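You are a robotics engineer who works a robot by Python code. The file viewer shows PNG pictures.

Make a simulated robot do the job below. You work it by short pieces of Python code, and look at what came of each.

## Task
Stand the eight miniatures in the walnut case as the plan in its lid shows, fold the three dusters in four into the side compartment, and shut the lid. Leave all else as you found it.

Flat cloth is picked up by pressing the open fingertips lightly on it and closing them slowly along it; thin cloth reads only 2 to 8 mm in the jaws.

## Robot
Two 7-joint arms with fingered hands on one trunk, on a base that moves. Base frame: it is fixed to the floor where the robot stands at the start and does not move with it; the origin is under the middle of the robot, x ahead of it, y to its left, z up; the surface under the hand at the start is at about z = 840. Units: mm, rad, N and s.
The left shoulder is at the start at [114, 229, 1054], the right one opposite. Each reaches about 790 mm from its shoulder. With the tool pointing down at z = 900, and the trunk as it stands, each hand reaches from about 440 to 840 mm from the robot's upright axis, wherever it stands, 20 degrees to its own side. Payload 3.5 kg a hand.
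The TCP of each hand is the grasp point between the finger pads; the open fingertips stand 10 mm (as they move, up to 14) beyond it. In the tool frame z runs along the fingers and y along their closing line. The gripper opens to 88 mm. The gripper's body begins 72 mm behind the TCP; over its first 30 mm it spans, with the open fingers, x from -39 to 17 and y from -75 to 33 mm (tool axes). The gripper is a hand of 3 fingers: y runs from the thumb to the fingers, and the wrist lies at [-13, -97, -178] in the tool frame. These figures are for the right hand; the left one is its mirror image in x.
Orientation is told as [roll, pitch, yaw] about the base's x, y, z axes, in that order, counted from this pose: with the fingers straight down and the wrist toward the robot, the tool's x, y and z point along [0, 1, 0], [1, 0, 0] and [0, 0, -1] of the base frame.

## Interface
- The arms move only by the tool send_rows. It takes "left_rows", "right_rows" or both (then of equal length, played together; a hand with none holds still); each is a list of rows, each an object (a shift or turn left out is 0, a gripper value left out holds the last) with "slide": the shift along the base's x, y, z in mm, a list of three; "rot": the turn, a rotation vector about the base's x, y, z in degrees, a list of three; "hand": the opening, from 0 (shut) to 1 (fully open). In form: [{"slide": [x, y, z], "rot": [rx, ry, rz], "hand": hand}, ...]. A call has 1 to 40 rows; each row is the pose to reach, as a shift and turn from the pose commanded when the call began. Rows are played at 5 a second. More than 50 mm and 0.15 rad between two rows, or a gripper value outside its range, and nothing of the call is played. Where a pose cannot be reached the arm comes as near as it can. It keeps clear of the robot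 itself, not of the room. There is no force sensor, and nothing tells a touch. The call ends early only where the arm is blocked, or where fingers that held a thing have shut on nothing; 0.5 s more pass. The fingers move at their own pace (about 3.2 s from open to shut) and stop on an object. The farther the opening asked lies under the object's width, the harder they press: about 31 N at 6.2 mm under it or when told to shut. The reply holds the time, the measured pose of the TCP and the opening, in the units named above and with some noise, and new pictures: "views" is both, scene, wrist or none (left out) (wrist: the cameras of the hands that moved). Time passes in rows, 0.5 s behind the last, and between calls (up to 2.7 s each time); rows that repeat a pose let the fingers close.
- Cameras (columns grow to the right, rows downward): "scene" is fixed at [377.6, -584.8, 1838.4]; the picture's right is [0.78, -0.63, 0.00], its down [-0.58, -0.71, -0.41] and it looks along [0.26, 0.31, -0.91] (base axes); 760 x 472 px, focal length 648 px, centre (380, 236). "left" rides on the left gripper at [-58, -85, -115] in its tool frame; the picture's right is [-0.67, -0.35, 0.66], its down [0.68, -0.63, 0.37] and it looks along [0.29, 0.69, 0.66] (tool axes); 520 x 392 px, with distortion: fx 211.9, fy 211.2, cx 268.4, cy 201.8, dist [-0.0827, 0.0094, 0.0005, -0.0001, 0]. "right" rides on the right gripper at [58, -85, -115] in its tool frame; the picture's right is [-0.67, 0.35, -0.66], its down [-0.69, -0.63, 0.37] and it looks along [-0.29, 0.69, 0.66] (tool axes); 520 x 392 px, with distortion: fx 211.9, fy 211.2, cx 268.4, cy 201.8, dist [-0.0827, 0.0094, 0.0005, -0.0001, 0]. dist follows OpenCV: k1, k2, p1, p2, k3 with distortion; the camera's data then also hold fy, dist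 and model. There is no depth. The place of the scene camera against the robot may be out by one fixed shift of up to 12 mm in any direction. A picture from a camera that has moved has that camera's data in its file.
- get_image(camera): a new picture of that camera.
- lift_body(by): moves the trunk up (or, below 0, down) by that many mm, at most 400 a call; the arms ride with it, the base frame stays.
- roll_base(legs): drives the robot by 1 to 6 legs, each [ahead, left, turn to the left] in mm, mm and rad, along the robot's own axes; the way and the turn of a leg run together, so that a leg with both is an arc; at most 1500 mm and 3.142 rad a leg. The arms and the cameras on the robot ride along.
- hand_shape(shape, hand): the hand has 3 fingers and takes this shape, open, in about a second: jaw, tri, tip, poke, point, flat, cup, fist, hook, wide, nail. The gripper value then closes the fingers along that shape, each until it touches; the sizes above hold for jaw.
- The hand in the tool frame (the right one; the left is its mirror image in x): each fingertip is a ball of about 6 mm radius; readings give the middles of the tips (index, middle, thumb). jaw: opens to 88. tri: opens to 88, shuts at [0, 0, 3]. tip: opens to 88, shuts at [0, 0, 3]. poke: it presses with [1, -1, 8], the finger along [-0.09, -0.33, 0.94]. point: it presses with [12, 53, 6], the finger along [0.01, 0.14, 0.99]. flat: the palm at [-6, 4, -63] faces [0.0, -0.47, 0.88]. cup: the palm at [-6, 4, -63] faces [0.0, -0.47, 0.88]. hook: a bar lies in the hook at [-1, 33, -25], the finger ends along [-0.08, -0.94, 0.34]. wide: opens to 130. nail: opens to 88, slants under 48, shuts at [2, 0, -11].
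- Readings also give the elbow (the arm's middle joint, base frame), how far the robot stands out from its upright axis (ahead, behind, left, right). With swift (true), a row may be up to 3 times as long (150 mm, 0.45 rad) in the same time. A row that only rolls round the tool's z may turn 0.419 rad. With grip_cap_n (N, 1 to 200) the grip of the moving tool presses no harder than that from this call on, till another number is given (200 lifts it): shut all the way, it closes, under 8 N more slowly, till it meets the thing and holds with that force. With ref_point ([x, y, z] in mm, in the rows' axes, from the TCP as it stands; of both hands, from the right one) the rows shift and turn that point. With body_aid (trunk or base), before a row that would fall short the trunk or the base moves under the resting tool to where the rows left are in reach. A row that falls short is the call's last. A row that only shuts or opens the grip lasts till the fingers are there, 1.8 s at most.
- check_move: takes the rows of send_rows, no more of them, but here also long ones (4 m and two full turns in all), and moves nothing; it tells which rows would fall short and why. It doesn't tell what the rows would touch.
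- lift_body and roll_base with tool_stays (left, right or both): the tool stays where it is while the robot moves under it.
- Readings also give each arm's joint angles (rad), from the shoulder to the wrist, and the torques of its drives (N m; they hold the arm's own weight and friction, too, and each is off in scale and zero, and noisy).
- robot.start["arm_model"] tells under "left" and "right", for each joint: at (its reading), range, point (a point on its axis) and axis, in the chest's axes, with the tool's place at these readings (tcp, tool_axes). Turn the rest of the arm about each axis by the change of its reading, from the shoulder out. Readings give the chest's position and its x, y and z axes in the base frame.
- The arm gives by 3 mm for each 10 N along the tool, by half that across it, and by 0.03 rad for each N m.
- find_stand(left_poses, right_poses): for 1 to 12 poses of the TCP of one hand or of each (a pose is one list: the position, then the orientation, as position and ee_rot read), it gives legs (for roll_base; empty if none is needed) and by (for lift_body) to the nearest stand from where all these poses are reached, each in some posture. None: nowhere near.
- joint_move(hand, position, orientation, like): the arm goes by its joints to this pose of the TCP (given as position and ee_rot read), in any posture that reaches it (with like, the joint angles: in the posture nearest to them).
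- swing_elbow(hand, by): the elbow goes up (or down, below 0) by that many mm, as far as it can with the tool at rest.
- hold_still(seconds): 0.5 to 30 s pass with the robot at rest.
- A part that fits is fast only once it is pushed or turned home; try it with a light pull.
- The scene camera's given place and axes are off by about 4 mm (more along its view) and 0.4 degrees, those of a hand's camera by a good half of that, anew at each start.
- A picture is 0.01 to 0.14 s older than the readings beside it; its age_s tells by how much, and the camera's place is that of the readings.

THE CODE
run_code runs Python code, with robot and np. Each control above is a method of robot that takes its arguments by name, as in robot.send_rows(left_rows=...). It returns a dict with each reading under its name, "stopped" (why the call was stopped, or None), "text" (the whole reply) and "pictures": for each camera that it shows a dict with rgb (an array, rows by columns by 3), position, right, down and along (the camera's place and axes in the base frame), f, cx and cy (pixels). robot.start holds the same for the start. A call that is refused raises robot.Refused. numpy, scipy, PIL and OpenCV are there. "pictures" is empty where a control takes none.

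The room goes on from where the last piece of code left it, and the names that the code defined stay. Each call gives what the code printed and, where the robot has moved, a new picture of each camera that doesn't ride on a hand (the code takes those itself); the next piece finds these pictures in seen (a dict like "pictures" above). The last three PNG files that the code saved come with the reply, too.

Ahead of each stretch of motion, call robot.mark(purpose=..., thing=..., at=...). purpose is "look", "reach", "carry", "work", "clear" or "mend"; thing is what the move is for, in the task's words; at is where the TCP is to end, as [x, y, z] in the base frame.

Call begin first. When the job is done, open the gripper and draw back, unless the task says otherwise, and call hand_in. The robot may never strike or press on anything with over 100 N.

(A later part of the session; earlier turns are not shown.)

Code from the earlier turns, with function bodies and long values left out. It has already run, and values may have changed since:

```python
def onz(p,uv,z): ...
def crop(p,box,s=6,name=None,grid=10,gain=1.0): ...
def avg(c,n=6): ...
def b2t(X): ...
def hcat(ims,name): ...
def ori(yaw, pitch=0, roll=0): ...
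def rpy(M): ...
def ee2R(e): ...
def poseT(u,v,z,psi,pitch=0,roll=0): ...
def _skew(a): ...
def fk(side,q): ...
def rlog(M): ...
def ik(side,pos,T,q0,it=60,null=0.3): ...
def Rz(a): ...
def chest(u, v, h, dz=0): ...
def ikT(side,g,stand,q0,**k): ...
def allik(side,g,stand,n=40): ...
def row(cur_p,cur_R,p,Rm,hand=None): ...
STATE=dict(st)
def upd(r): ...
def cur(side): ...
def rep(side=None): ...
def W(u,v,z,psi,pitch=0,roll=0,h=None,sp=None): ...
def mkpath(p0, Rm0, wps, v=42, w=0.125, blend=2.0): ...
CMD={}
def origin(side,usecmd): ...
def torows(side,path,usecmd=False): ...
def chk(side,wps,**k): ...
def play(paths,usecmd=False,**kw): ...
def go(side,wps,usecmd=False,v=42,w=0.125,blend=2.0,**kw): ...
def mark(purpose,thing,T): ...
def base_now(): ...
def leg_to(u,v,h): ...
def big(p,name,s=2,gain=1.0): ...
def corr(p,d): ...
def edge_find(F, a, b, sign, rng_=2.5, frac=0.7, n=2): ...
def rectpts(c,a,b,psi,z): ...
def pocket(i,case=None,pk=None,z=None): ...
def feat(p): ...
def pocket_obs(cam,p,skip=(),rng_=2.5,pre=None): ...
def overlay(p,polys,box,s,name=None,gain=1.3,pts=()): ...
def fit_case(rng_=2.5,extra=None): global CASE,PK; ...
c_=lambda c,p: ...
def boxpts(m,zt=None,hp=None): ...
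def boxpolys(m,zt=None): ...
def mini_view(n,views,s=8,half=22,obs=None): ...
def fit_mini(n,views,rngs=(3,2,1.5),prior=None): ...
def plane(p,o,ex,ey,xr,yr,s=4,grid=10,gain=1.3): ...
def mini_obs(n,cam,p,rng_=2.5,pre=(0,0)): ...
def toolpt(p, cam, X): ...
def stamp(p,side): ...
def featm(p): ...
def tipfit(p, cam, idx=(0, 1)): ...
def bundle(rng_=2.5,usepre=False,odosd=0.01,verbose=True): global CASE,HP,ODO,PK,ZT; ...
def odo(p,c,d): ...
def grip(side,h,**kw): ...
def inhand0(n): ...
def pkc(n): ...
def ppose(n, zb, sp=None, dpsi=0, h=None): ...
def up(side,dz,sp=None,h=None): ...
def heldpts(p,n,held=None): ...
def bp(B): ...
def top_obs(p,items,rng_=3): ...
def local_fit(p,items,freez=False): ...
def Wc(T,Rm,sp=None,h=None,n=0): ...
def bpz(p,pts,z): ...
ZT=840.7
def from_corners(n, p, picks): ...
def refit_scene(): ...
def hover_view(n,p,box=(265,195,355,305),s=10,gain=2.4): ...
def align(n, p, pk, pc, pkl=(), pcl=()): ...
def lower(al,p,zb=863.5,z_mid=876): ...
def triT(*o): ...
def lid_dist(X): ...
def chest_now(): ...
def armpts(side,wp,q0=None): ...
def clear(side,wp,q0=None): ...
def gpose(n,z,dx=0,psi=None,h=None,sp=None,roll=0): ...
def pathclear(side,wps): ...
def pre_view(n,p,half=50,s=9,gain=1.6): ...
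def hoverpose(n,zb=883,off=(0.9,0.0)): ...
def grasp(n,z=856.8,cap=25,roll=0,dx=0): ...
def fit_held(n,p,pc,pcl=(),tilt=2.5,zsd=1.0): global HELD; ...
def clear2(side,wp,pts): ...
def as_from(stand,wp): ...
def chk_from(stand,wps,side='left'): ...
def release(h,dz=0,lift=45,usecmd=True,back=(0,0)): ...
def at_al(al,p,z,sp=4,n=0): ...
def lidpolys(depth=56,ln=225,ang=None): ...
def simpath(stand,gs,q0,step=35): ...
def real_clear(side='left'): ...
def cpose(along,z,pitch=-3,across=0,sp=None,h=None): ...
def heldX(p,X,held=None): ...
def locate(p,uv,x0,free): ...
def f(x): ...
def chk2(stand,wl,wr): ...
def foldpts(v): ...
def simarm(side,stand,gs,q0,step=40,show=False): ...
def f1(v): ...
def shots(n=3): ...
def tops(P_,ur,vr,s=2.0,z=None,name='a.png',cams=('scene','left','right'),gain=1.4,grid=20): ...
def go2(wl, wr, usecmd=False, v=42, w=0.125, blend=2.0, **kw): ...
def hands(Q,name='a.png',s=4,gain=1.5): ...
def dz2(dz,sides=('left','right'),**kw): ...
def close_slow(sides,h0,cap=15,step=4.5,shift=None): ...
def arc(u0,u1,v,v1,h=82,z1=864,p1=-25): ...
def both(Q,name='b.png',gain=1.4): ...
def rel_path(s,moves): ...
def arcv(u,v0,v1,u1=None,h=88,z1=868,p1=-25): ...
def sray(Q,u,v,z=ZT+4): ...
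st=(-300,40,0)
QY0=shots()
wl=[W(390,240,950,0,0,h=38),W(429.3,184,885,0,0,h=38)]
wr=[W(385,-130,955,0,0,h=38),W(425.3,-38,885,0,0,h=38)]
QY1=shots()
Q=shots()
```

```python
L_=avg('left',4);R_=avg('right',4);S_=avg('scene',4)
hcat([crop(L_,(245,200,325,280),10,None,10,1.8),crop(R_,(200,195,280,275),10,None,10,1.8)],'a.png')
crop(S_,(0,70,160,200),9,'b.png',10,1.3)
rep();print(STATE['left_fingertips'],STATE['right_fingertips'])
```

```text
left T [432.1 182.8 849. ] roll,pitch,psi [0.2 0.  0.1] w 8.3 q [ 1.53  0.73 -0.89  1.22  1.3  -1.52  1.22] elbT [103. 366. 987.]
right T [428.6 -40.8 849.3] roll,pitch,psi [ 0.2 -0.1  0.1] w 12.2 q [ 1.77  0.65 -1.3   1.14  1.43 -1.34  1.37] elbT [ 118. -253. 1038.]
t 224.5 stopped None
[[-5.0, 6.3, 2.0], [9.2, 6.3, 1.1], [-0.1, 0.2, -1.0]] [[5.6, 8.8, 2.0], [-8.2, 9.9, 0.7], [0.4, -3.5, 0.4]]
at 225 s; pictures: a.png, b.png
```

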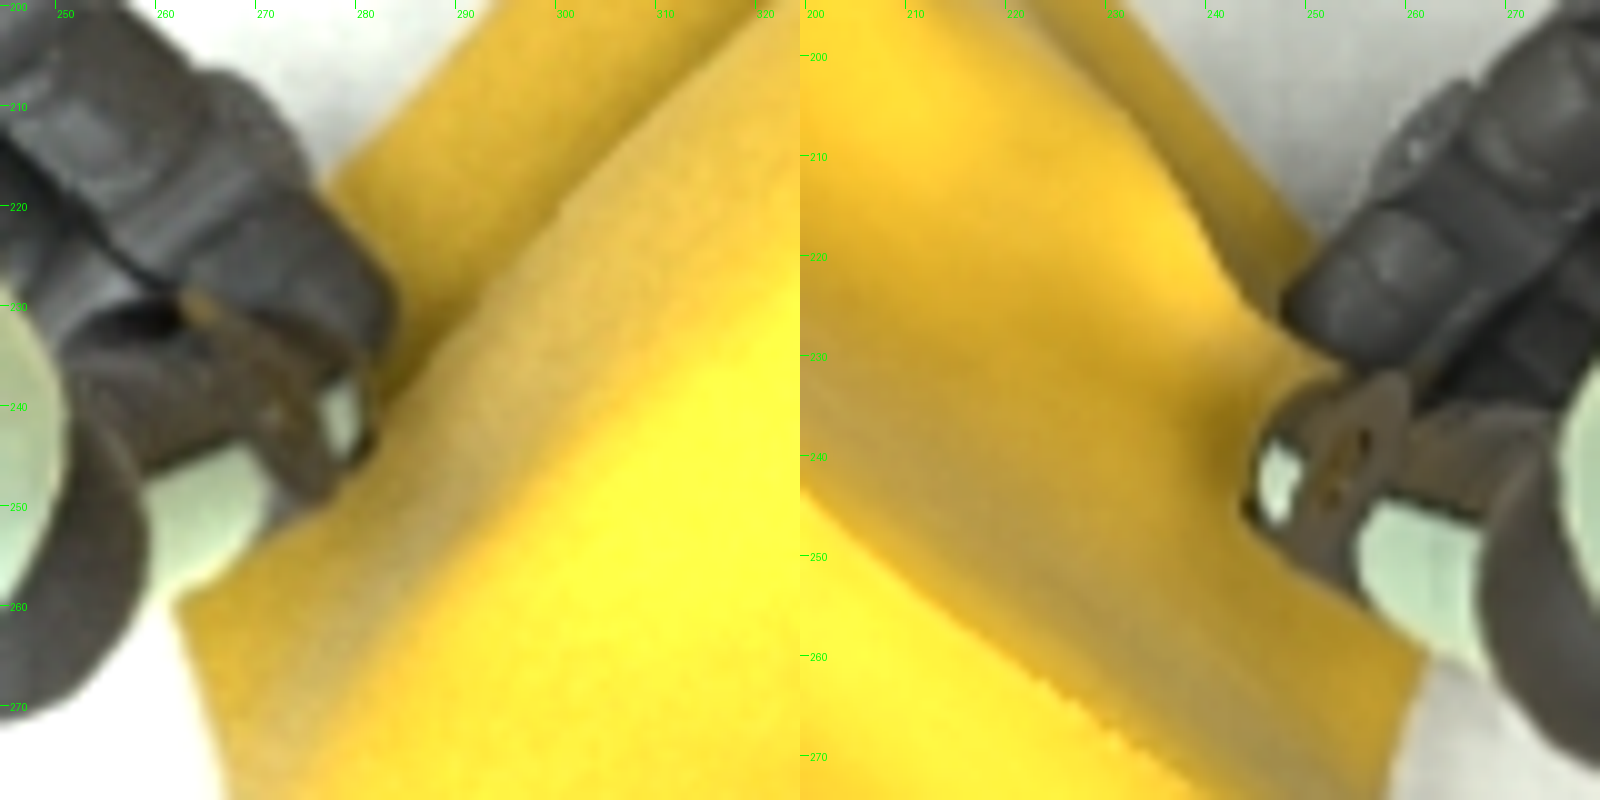

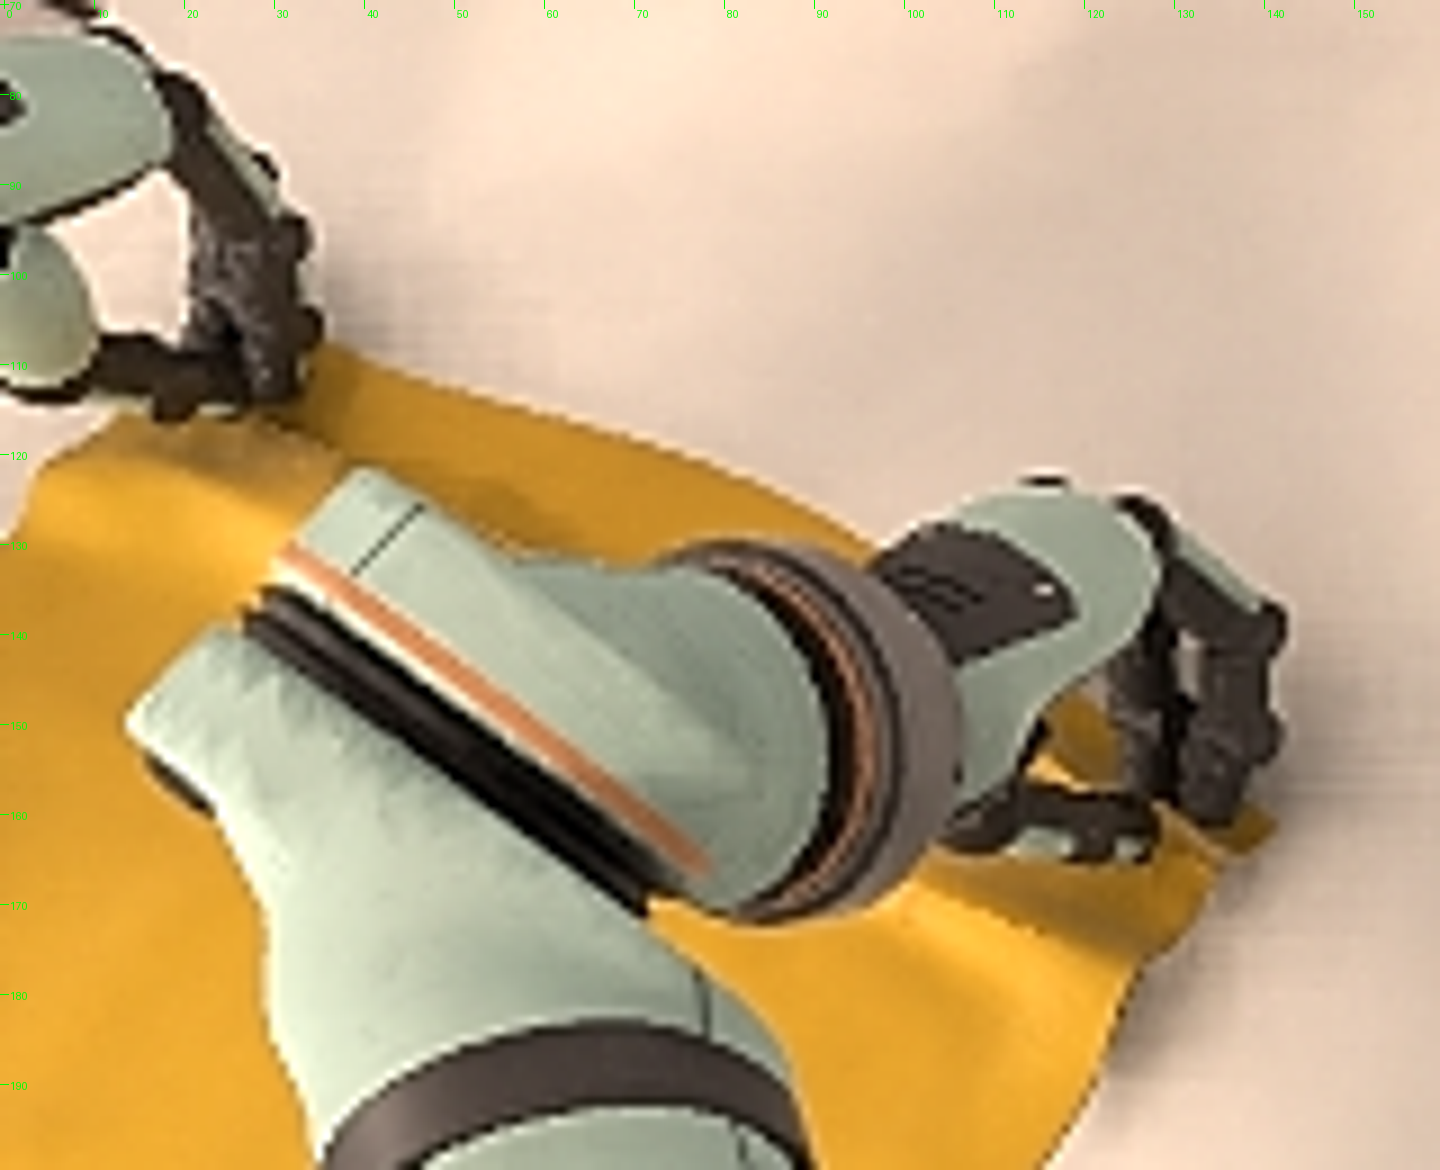

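```python
mark('work','yellow duster',(261,-33,864))
go2([W(429,184,872,0,-2,sp=12)],[W(425.5,-39,872,0,-2,sp=12)],usecmd=True,blend=1)
Q=shots()
hands(Q,'a.png',4,1.2)
crop(Q['scene'],(0,60,170,290),5,'b.png',10,1.3)
print(STATE['left_fingertips'],STATE['right_fingertips'])
```

```text
!! time: 226.1
left_position: [311.8, 347.1, 872.6]
left_ee_rot: [-0.003, -0.035, 0.438]
left_gripper_width: 0.0
left_shape: jaw
left_fingertips: [[-3.9, 4.2, 2.9], [9.6, 2.1, 3.1], [0.9, -0.9, 2.6]]
left_joint angles: [1.545, 0.763, -0.876, 1.286, 1.307, -1.55, 1.255]
left_joint torques: [15.02, 5.74, 4.64, 1.81, -0.18, 0.06, 0.03]
left_elbow: [-65.0, 382.0, 994.0]
right_position: [402.9, 142.8, 871.5]
right_ee_rot: [0.002, -0.037, 0.436]
right_gripper_width: 6.5
right_shape: jaw
right_fingertips: [[3.8, 9.1, 2.6], [-8.8, 7.6, 2.7], [0.1, -3.0, 0.8]]
right_joint angles: [1.819, 0.688, -1.323, 1.
left T [429.3 182.8 872.6] roll,pitch,psi [-0.2 -2.   0.1] w 0.0 q [ 1.54  0.76 -0.88  1.29  1.31 -1.55  1.25] elbT [103. 374. 994.]
right T [425.5 -40.9 871.5] roll,pitch,psi [ 0.1 -2.1 -0. ] w 6.5 q [ 1.82  0.69 -1.32  1.21  1.44 -1.36  1.42] elbT [ 117. -261. 1054.]
t 226.1 stopped stopped in row 3 (left hand): the held thing left the tool; the commanded pose is now the measured one
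[[-3.9, 4.2, 2.9], [9.6, 2.1, 3.1], [0.9, -0.9, 2.6]] [[3.8, 9.1, 2.6], [-8.8, 7.6, 2.7], [0.1, -3.0, 0.8]]
at 226 s; pictures: scene, a.png, b.png
```

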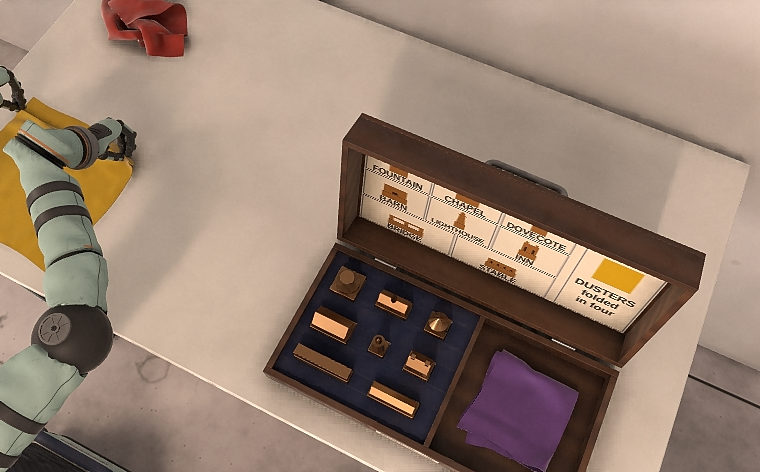

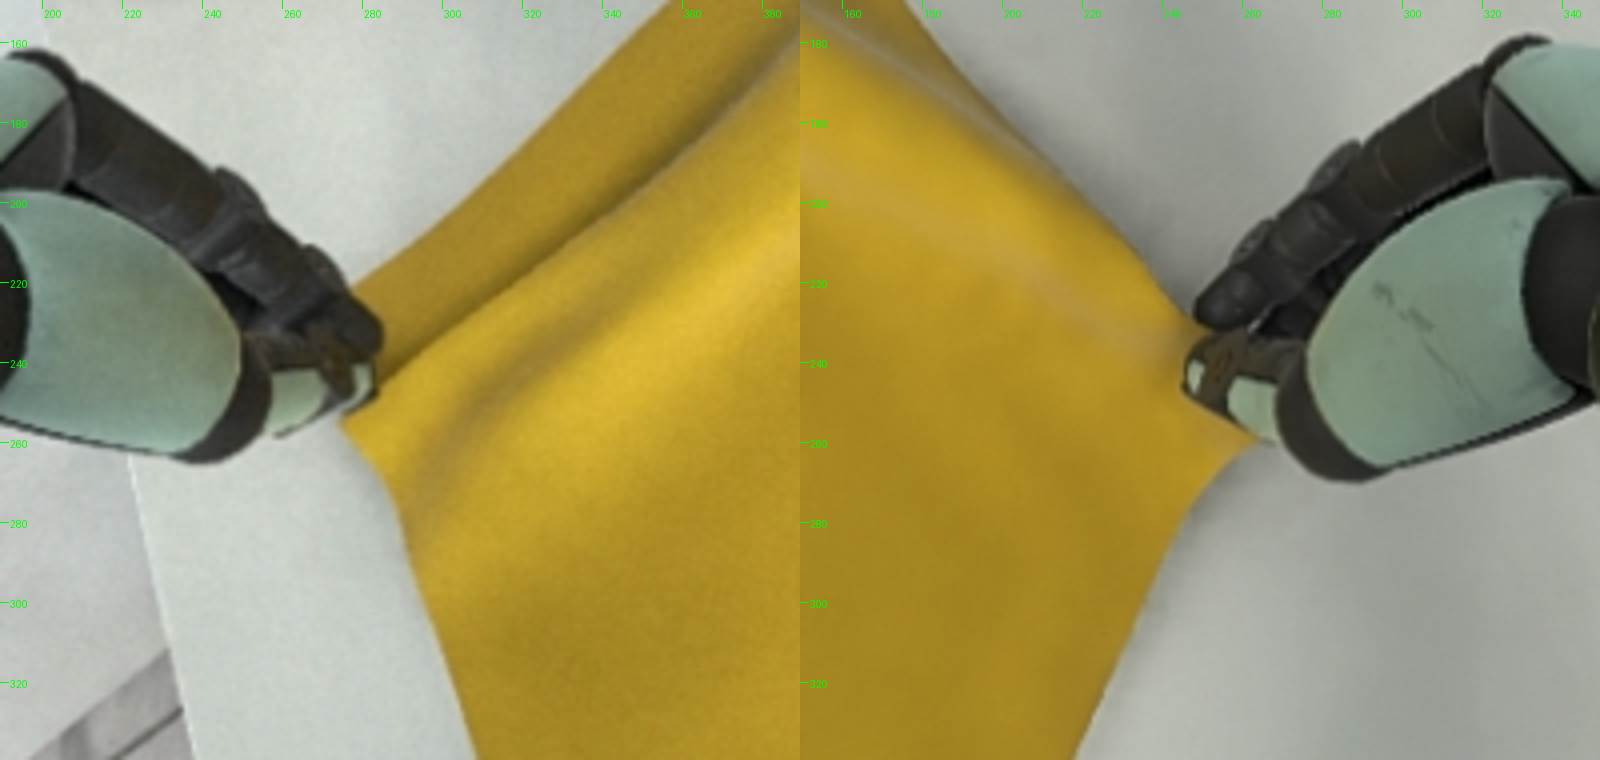

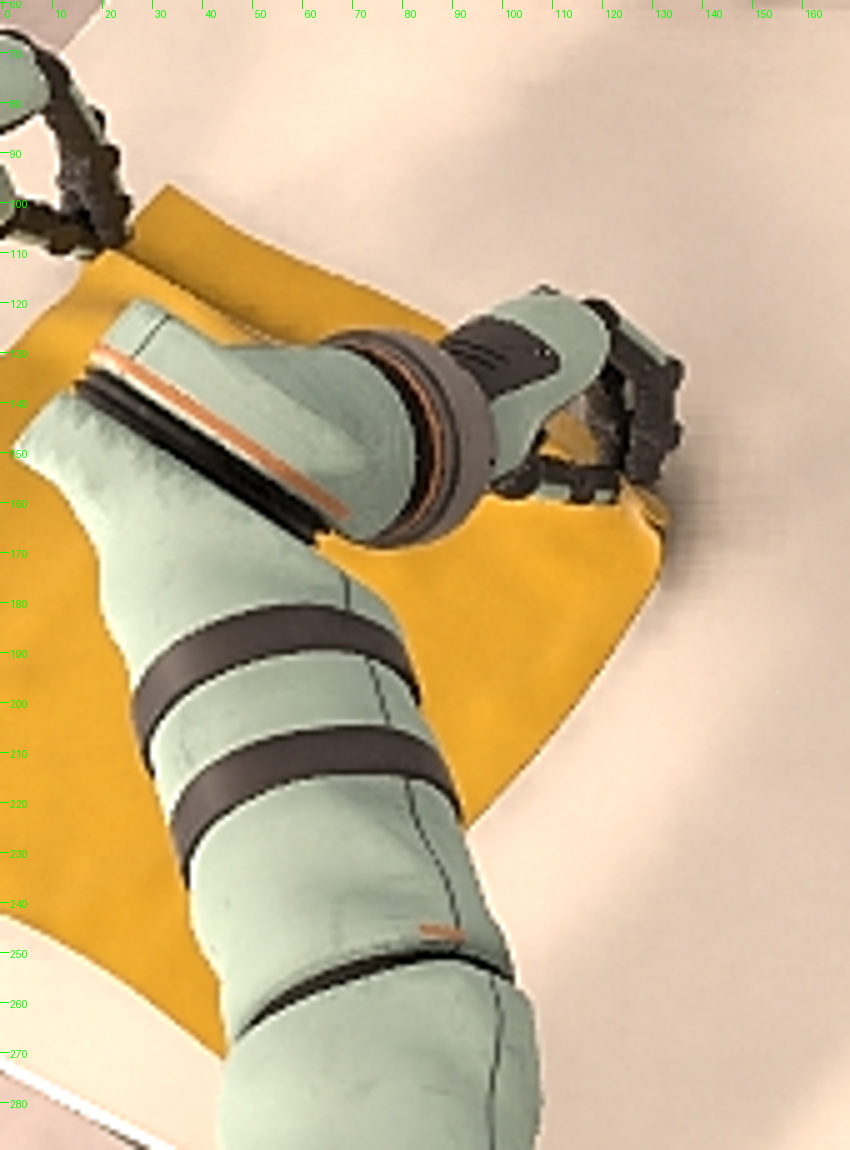

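```python
tops(Q,(350,500),(100,250),4,z=ZT+2,name='a.png',gain=1.1)
for s,c,uv in (('scene',Q['scene'],(33,96.5)),):
    print(b2t(onz(c_(s,c),uv,ZT+2)))
```

```text
[464.57762583 198.1435332  842.7       ]
at 226 s; pictures: a.png
```

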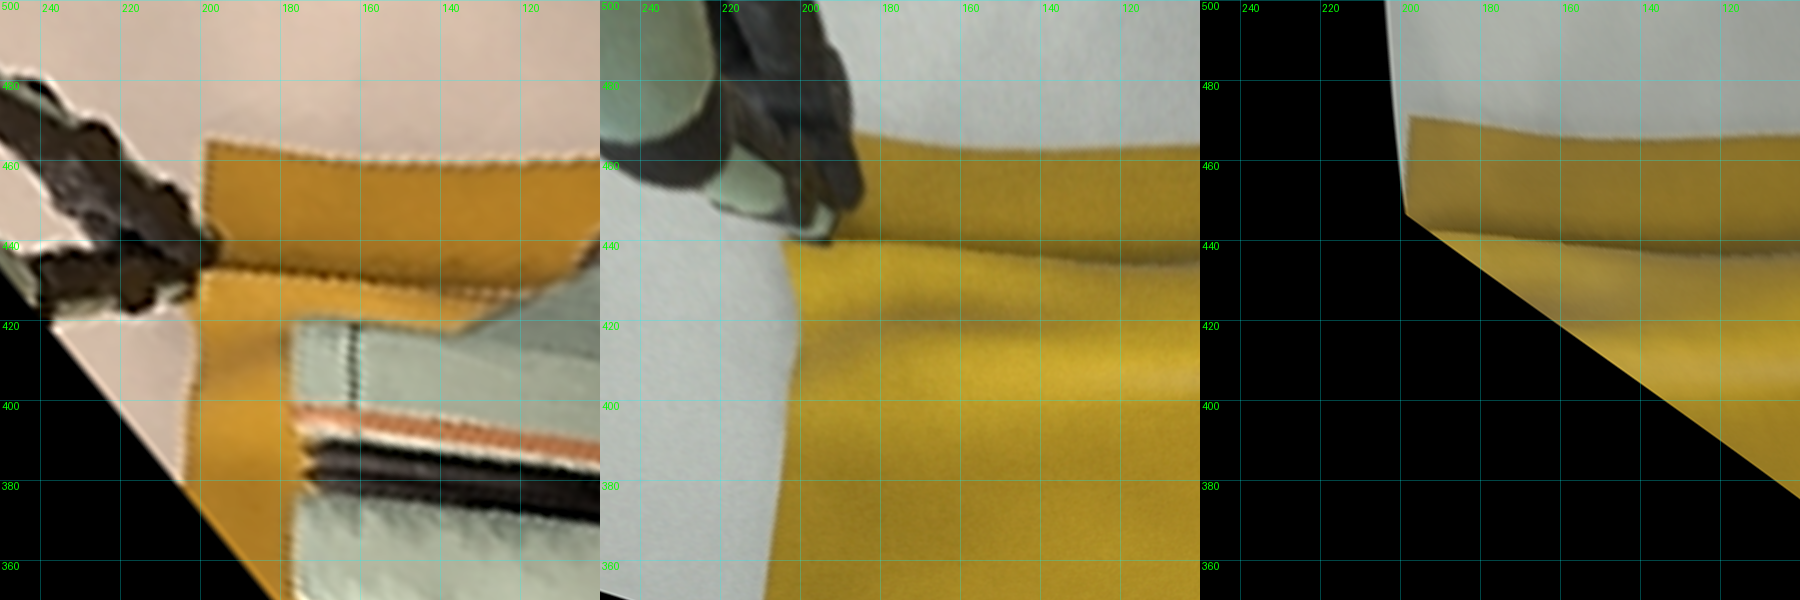

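```python
mark('mend','yellow duster',(431,176,848.4))
go('left',[dict(W(431,177,870,0,-2.5,h=38),n=5),W(431,176,848.4,0,-2.5,sp=8)])
print(STATE['left_fingertips'])
close_slow(['left'],38)
Q=shots()
hands(Q,'a.png',4,1.2)
crop(Q['scene'],(0,60,170,290),5,'b.png',10,1.3)
```

```text
left T [430.8 176.4 851.3] roll,pitch,psi [ 0.1 -2.3  0.1] w 37.4 q [ 1.52  0.73 -0.89  1.27  1.25 -1.51  1.25] elbT [102. 368. 983.]
t 229.4 stopped None
[[-5.4, 25.3, 3.2], [8.8, 24.7, 2.8], [-0.4, -25.1, 3.2]]
left T [430.5 175.8 849.3] roll,pitch,psi [ 0.  -2.5  0.1] w 10.7 q [ 1.51  0.73 -0.89  1.27  1.25 -1.5   1.26] elbT [102. 368. 982.]
right T [425.3 -41.1 871.4] roll,pitch,psi [ 0.1 -2.1 -0. ] w 6.5 q [ 1.82  0.69 -1.32  1.21  1.44 -1.36  1.42] elbT [ 117. -261. 1053.]
t 232.0 stopped None
left [[-5.0, 7.5, 1.4], [9.4, 9.1, 1.5], [-0.8, -2.7, -0.6]]
at 232 s; pictures: scene, a.png, b.png
```

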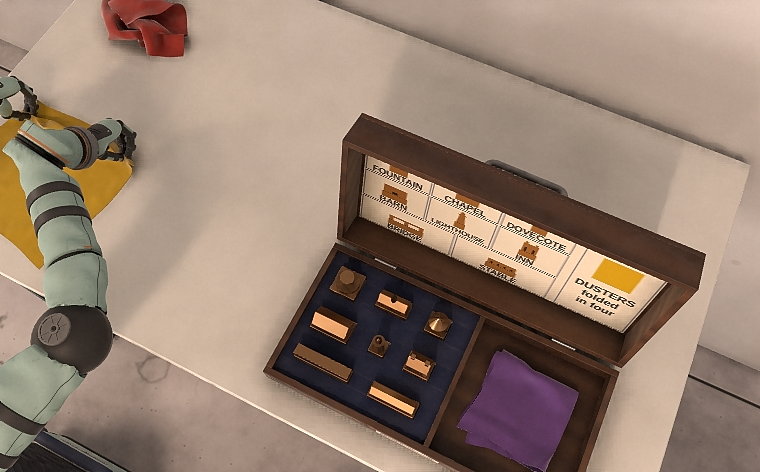

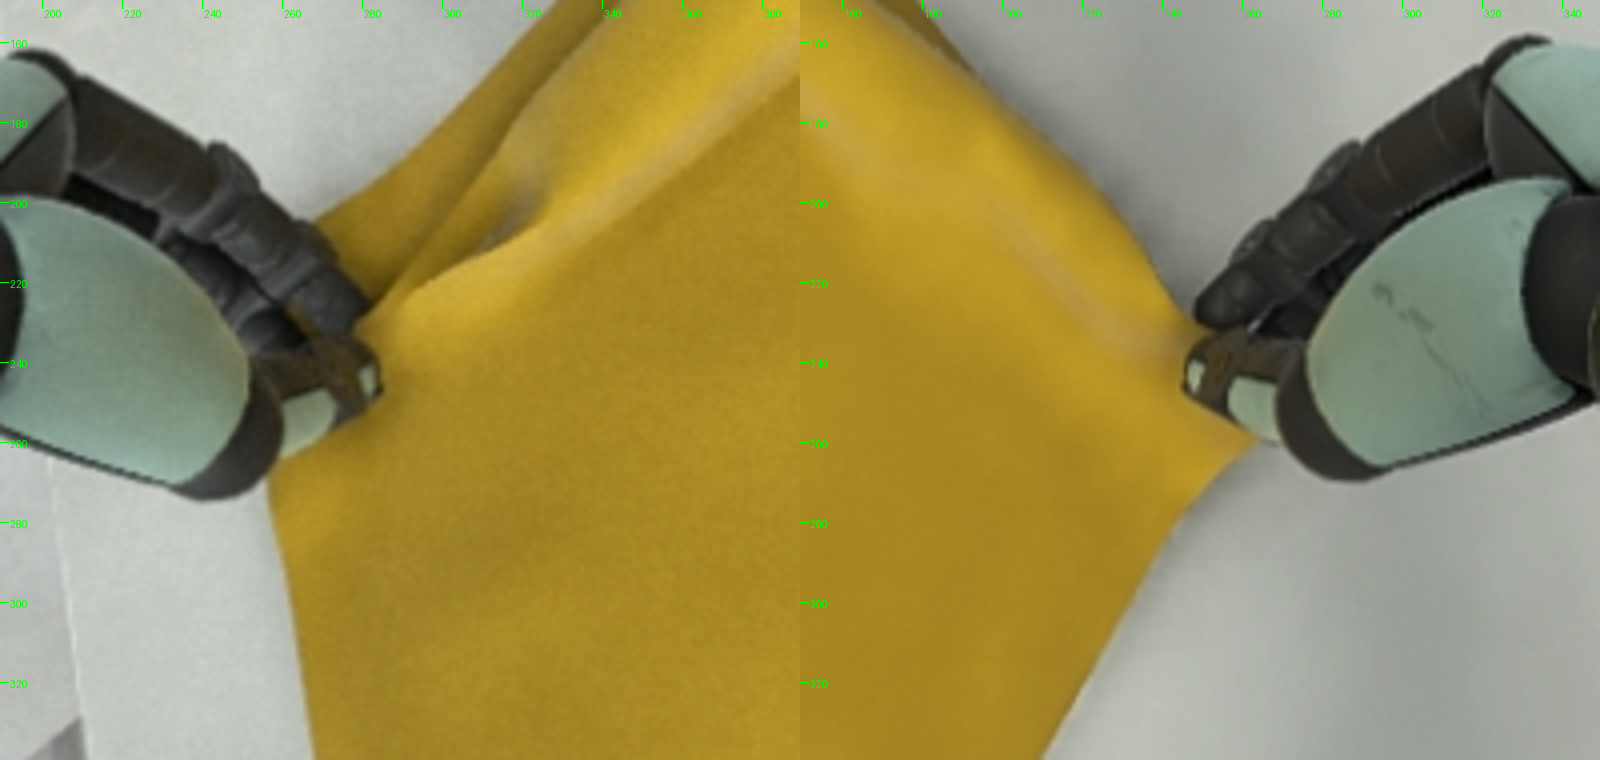

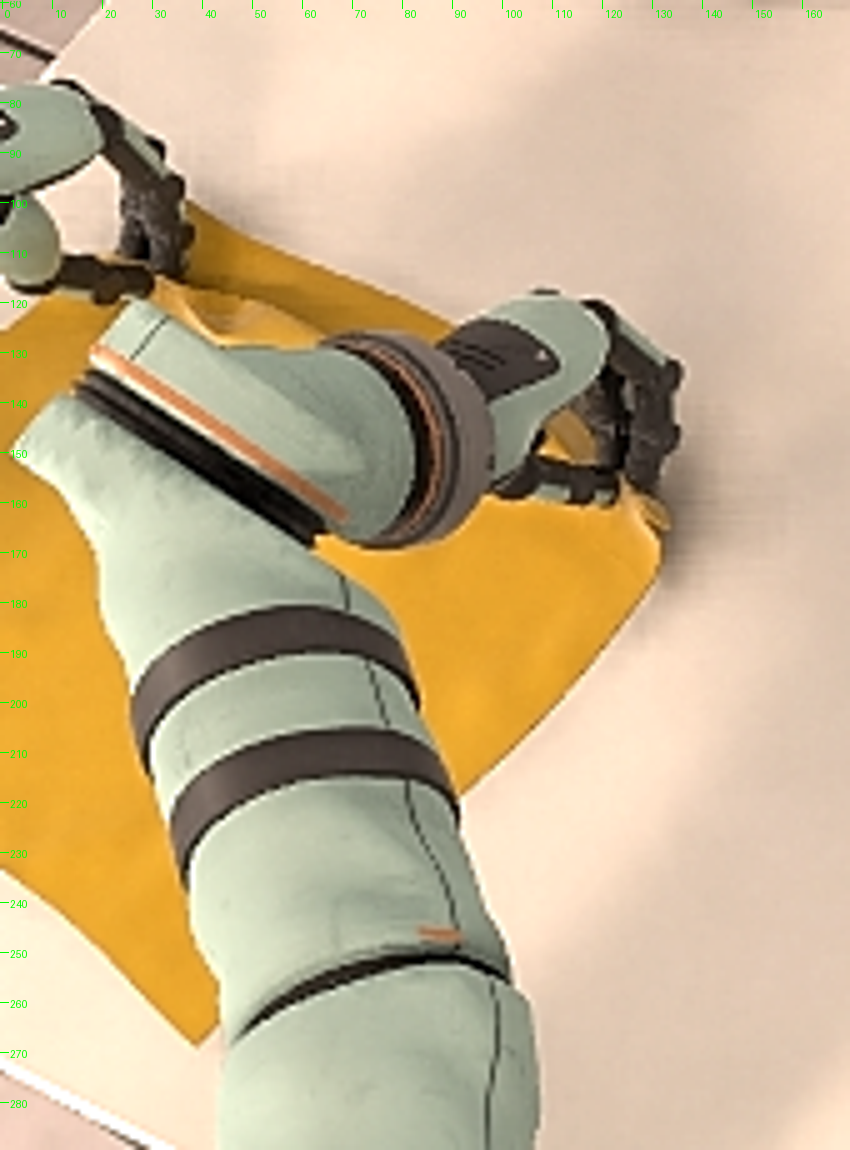

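```python
print(b2t(onz(c_('scene',Q['scene']),(39,268.5),ZT+1.5)), b2t(onz(c_('scene',Q['scene']),(0,233),ZT+1.5)))
mark('work','yellow duster',(265,-20,864))
al=arc(431,272,178,196); ar=arc(425.5,264,-39,-22)
ar[0]=W(424,-39,878,0,-3,sp=12); al[0]=W(428,178,878,0,-3,sp=12)
print(chk2(None,al,ar))
go2(al[:4],ar[:4],usecmd=True)
Q=shots()
tops(Q,(150,450),(-100,260),1.7,z=ZT+1.5,name='a.png',gain=1.1)
both(Q,'b.png',1.1)
```

```text
[195.98947359 -25.16646777 842.2       ] [218.6141654   73.51571221 842.2       ]
ok
left T [303.3 195.9 908.4] roll,pitch,psi [  0.  -20.    0.1] w 5.8 q [ 1.33  1.09 -0.82  2.14  1.11 -1.76  1.79] elbT [ 43. 470. 987.]
right T [296.  -21.7 908.7] roll,pitch,psi [  0.1 -19.7   0.1] w 6.3 q [ 1.87  0.91 -1.41  2.03  1.21 -1.74  2.2 ] elbT [  96. -317. 1083.]
t 235.0 stopped None
at 235 s; pictures: scene, a.png, b.png
```

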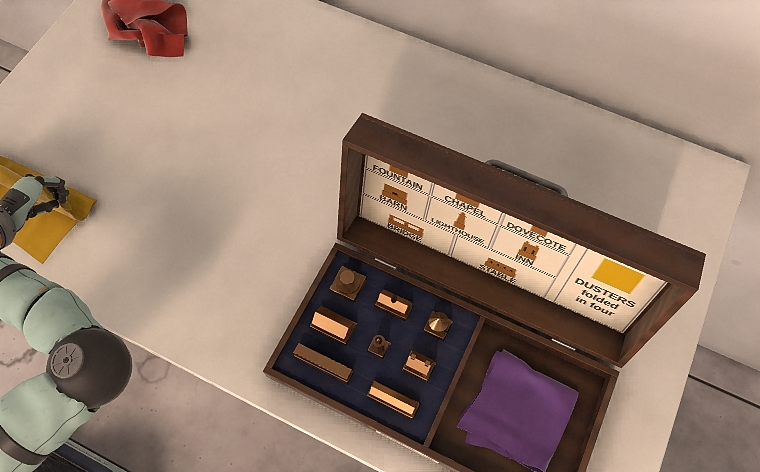

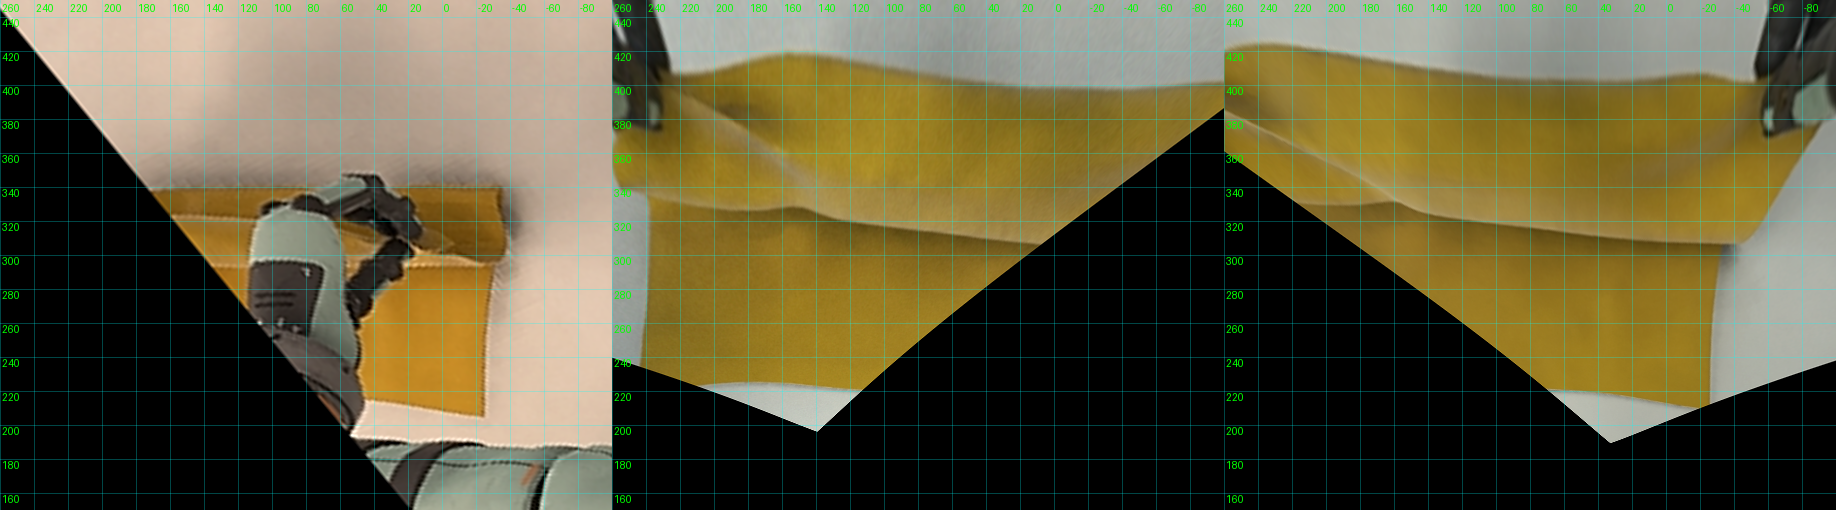

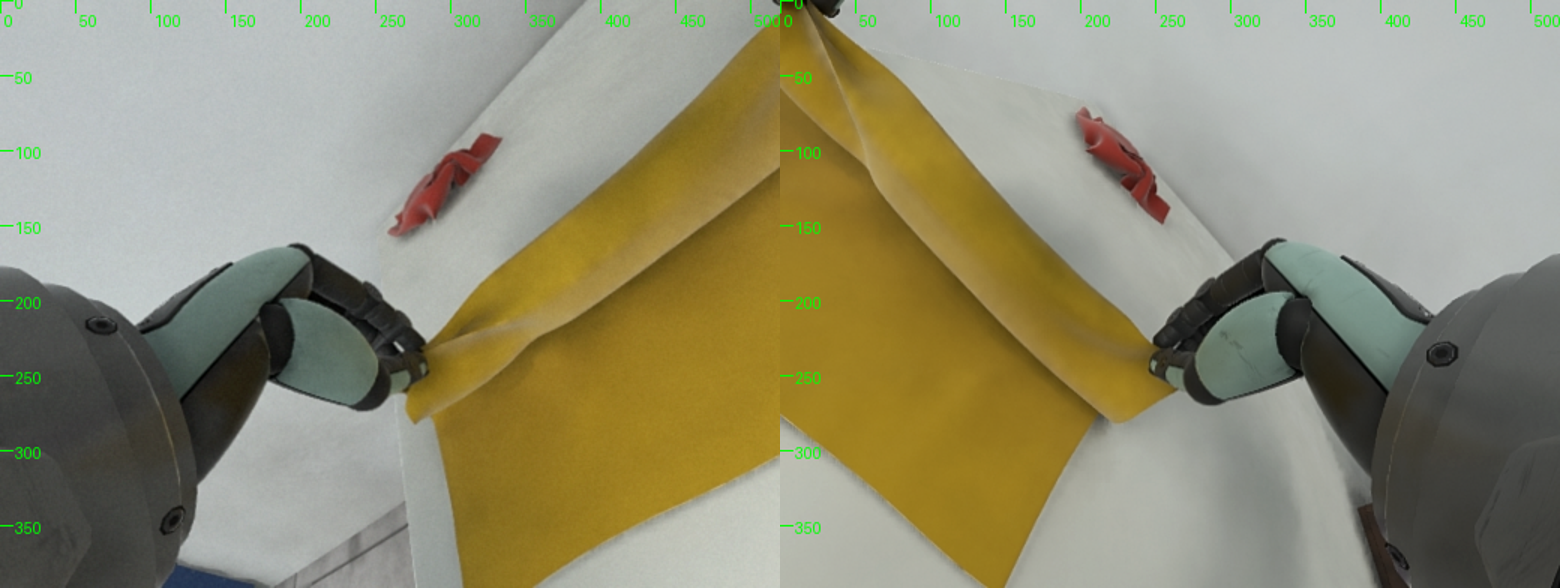

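```python
mark('work','yellow duster',(243,-2,864))
wl=[W(288,212,888,0,-23,sp=18),W(277,218,864,0,-25,sp=14)]
wr=[W(265,-8,890,0,-23,sp=18),W(244,-2,864,0,-25,sp=14)]
print(chk2(None,wl,wr))
go2(wl,wr,usecmd=True)
Q=shots()
tops(Q,(150,450),(-80,280),1.7,z=ZT+4,name='a.png',gain=1.1)
both(Q,'b.png',1.1)
```

```text
ok
left T [276.7 218.4 864. ] roll,pitch,psi [ -0.2 -25.   -0. ] w 5.8 q [ 1.13  1.17 -0.85  2.28  0.83 -1.65  1.86] elbT [  6. 498. 965.]
right T [244.   -1.3 863.8] roll,pitch,psi [ -0.3 -24.8   0.1] w 6.3 q [ 1.79  0.79 -1.5   2.19  1.13 -2.04  2.54] elbT [ 109. -292. 1051.]
t 236.9 stopped None
at 237 s; pictures: scene, a.png, b.png
```

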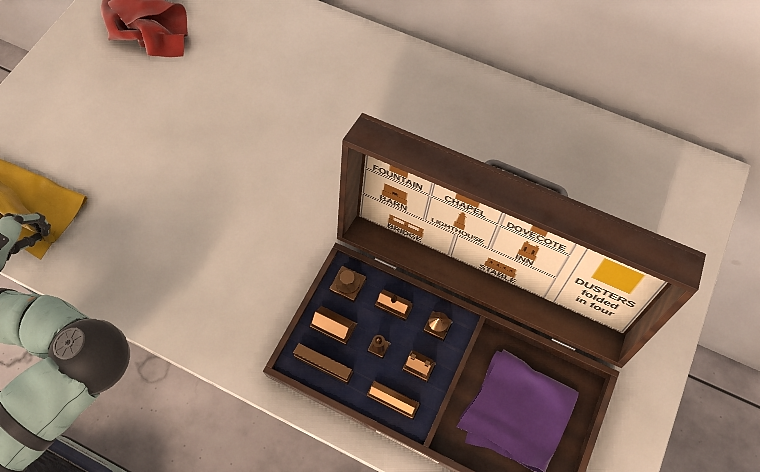

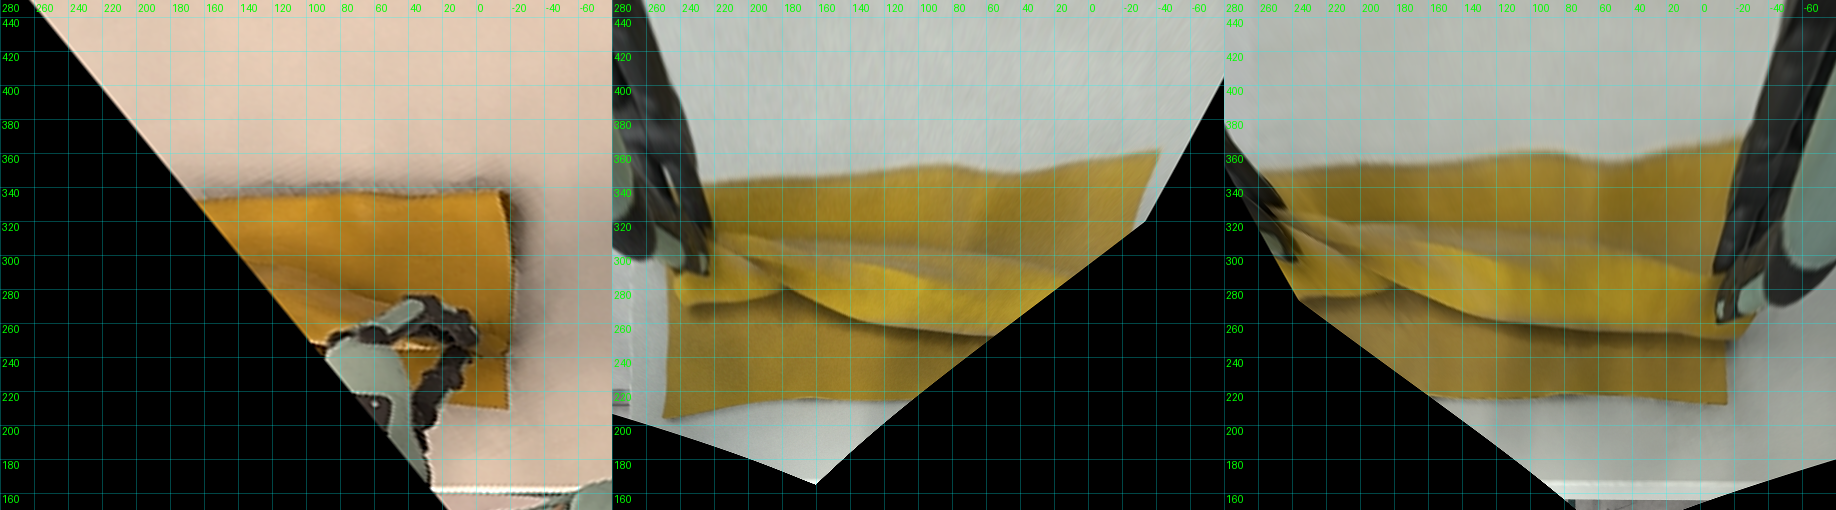

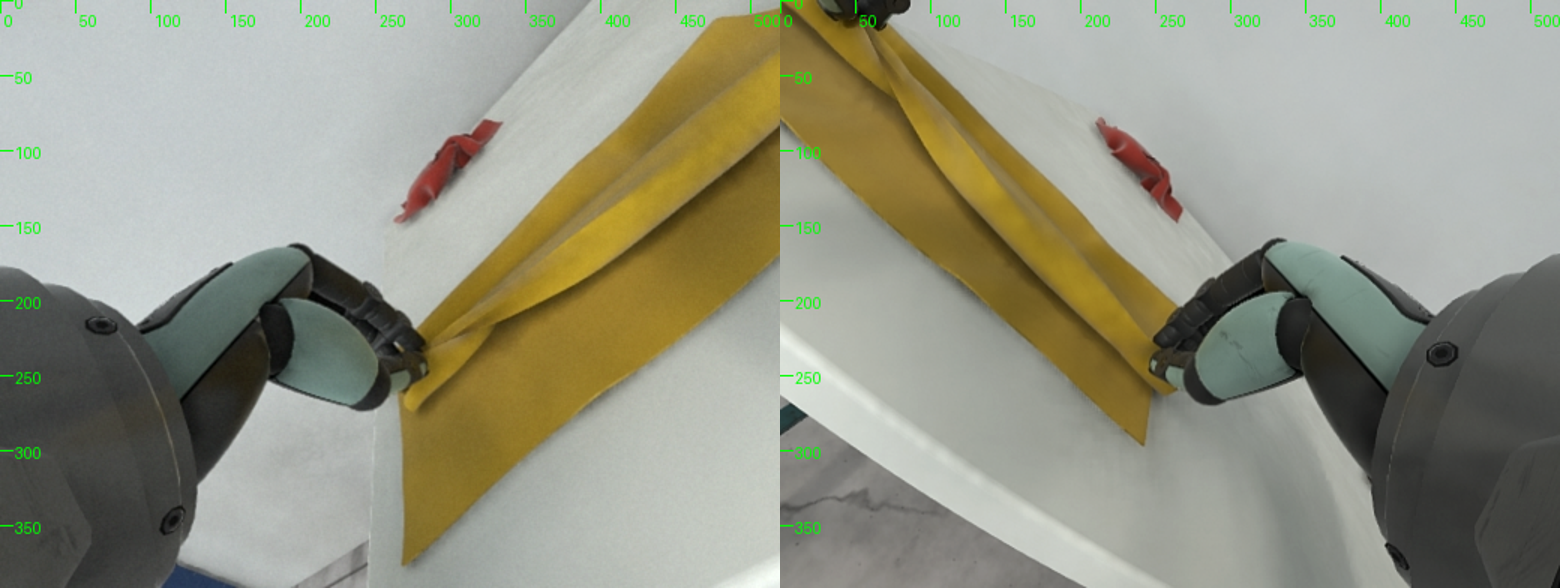

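```python
L_=avg('left',4);R_=avg('right',4);S_=avg('scene',4)
crop(S_,(0,150,110,275),10,'a.png',10,1.3)
crop(L_,(255,0,520,290),4,'b.png',20,1.5)
crop(R_,(0,0,290,310),4,'c.png',20,1.5)
```

```text
at 237 s; pictures: a.png, b.png, c.png
```

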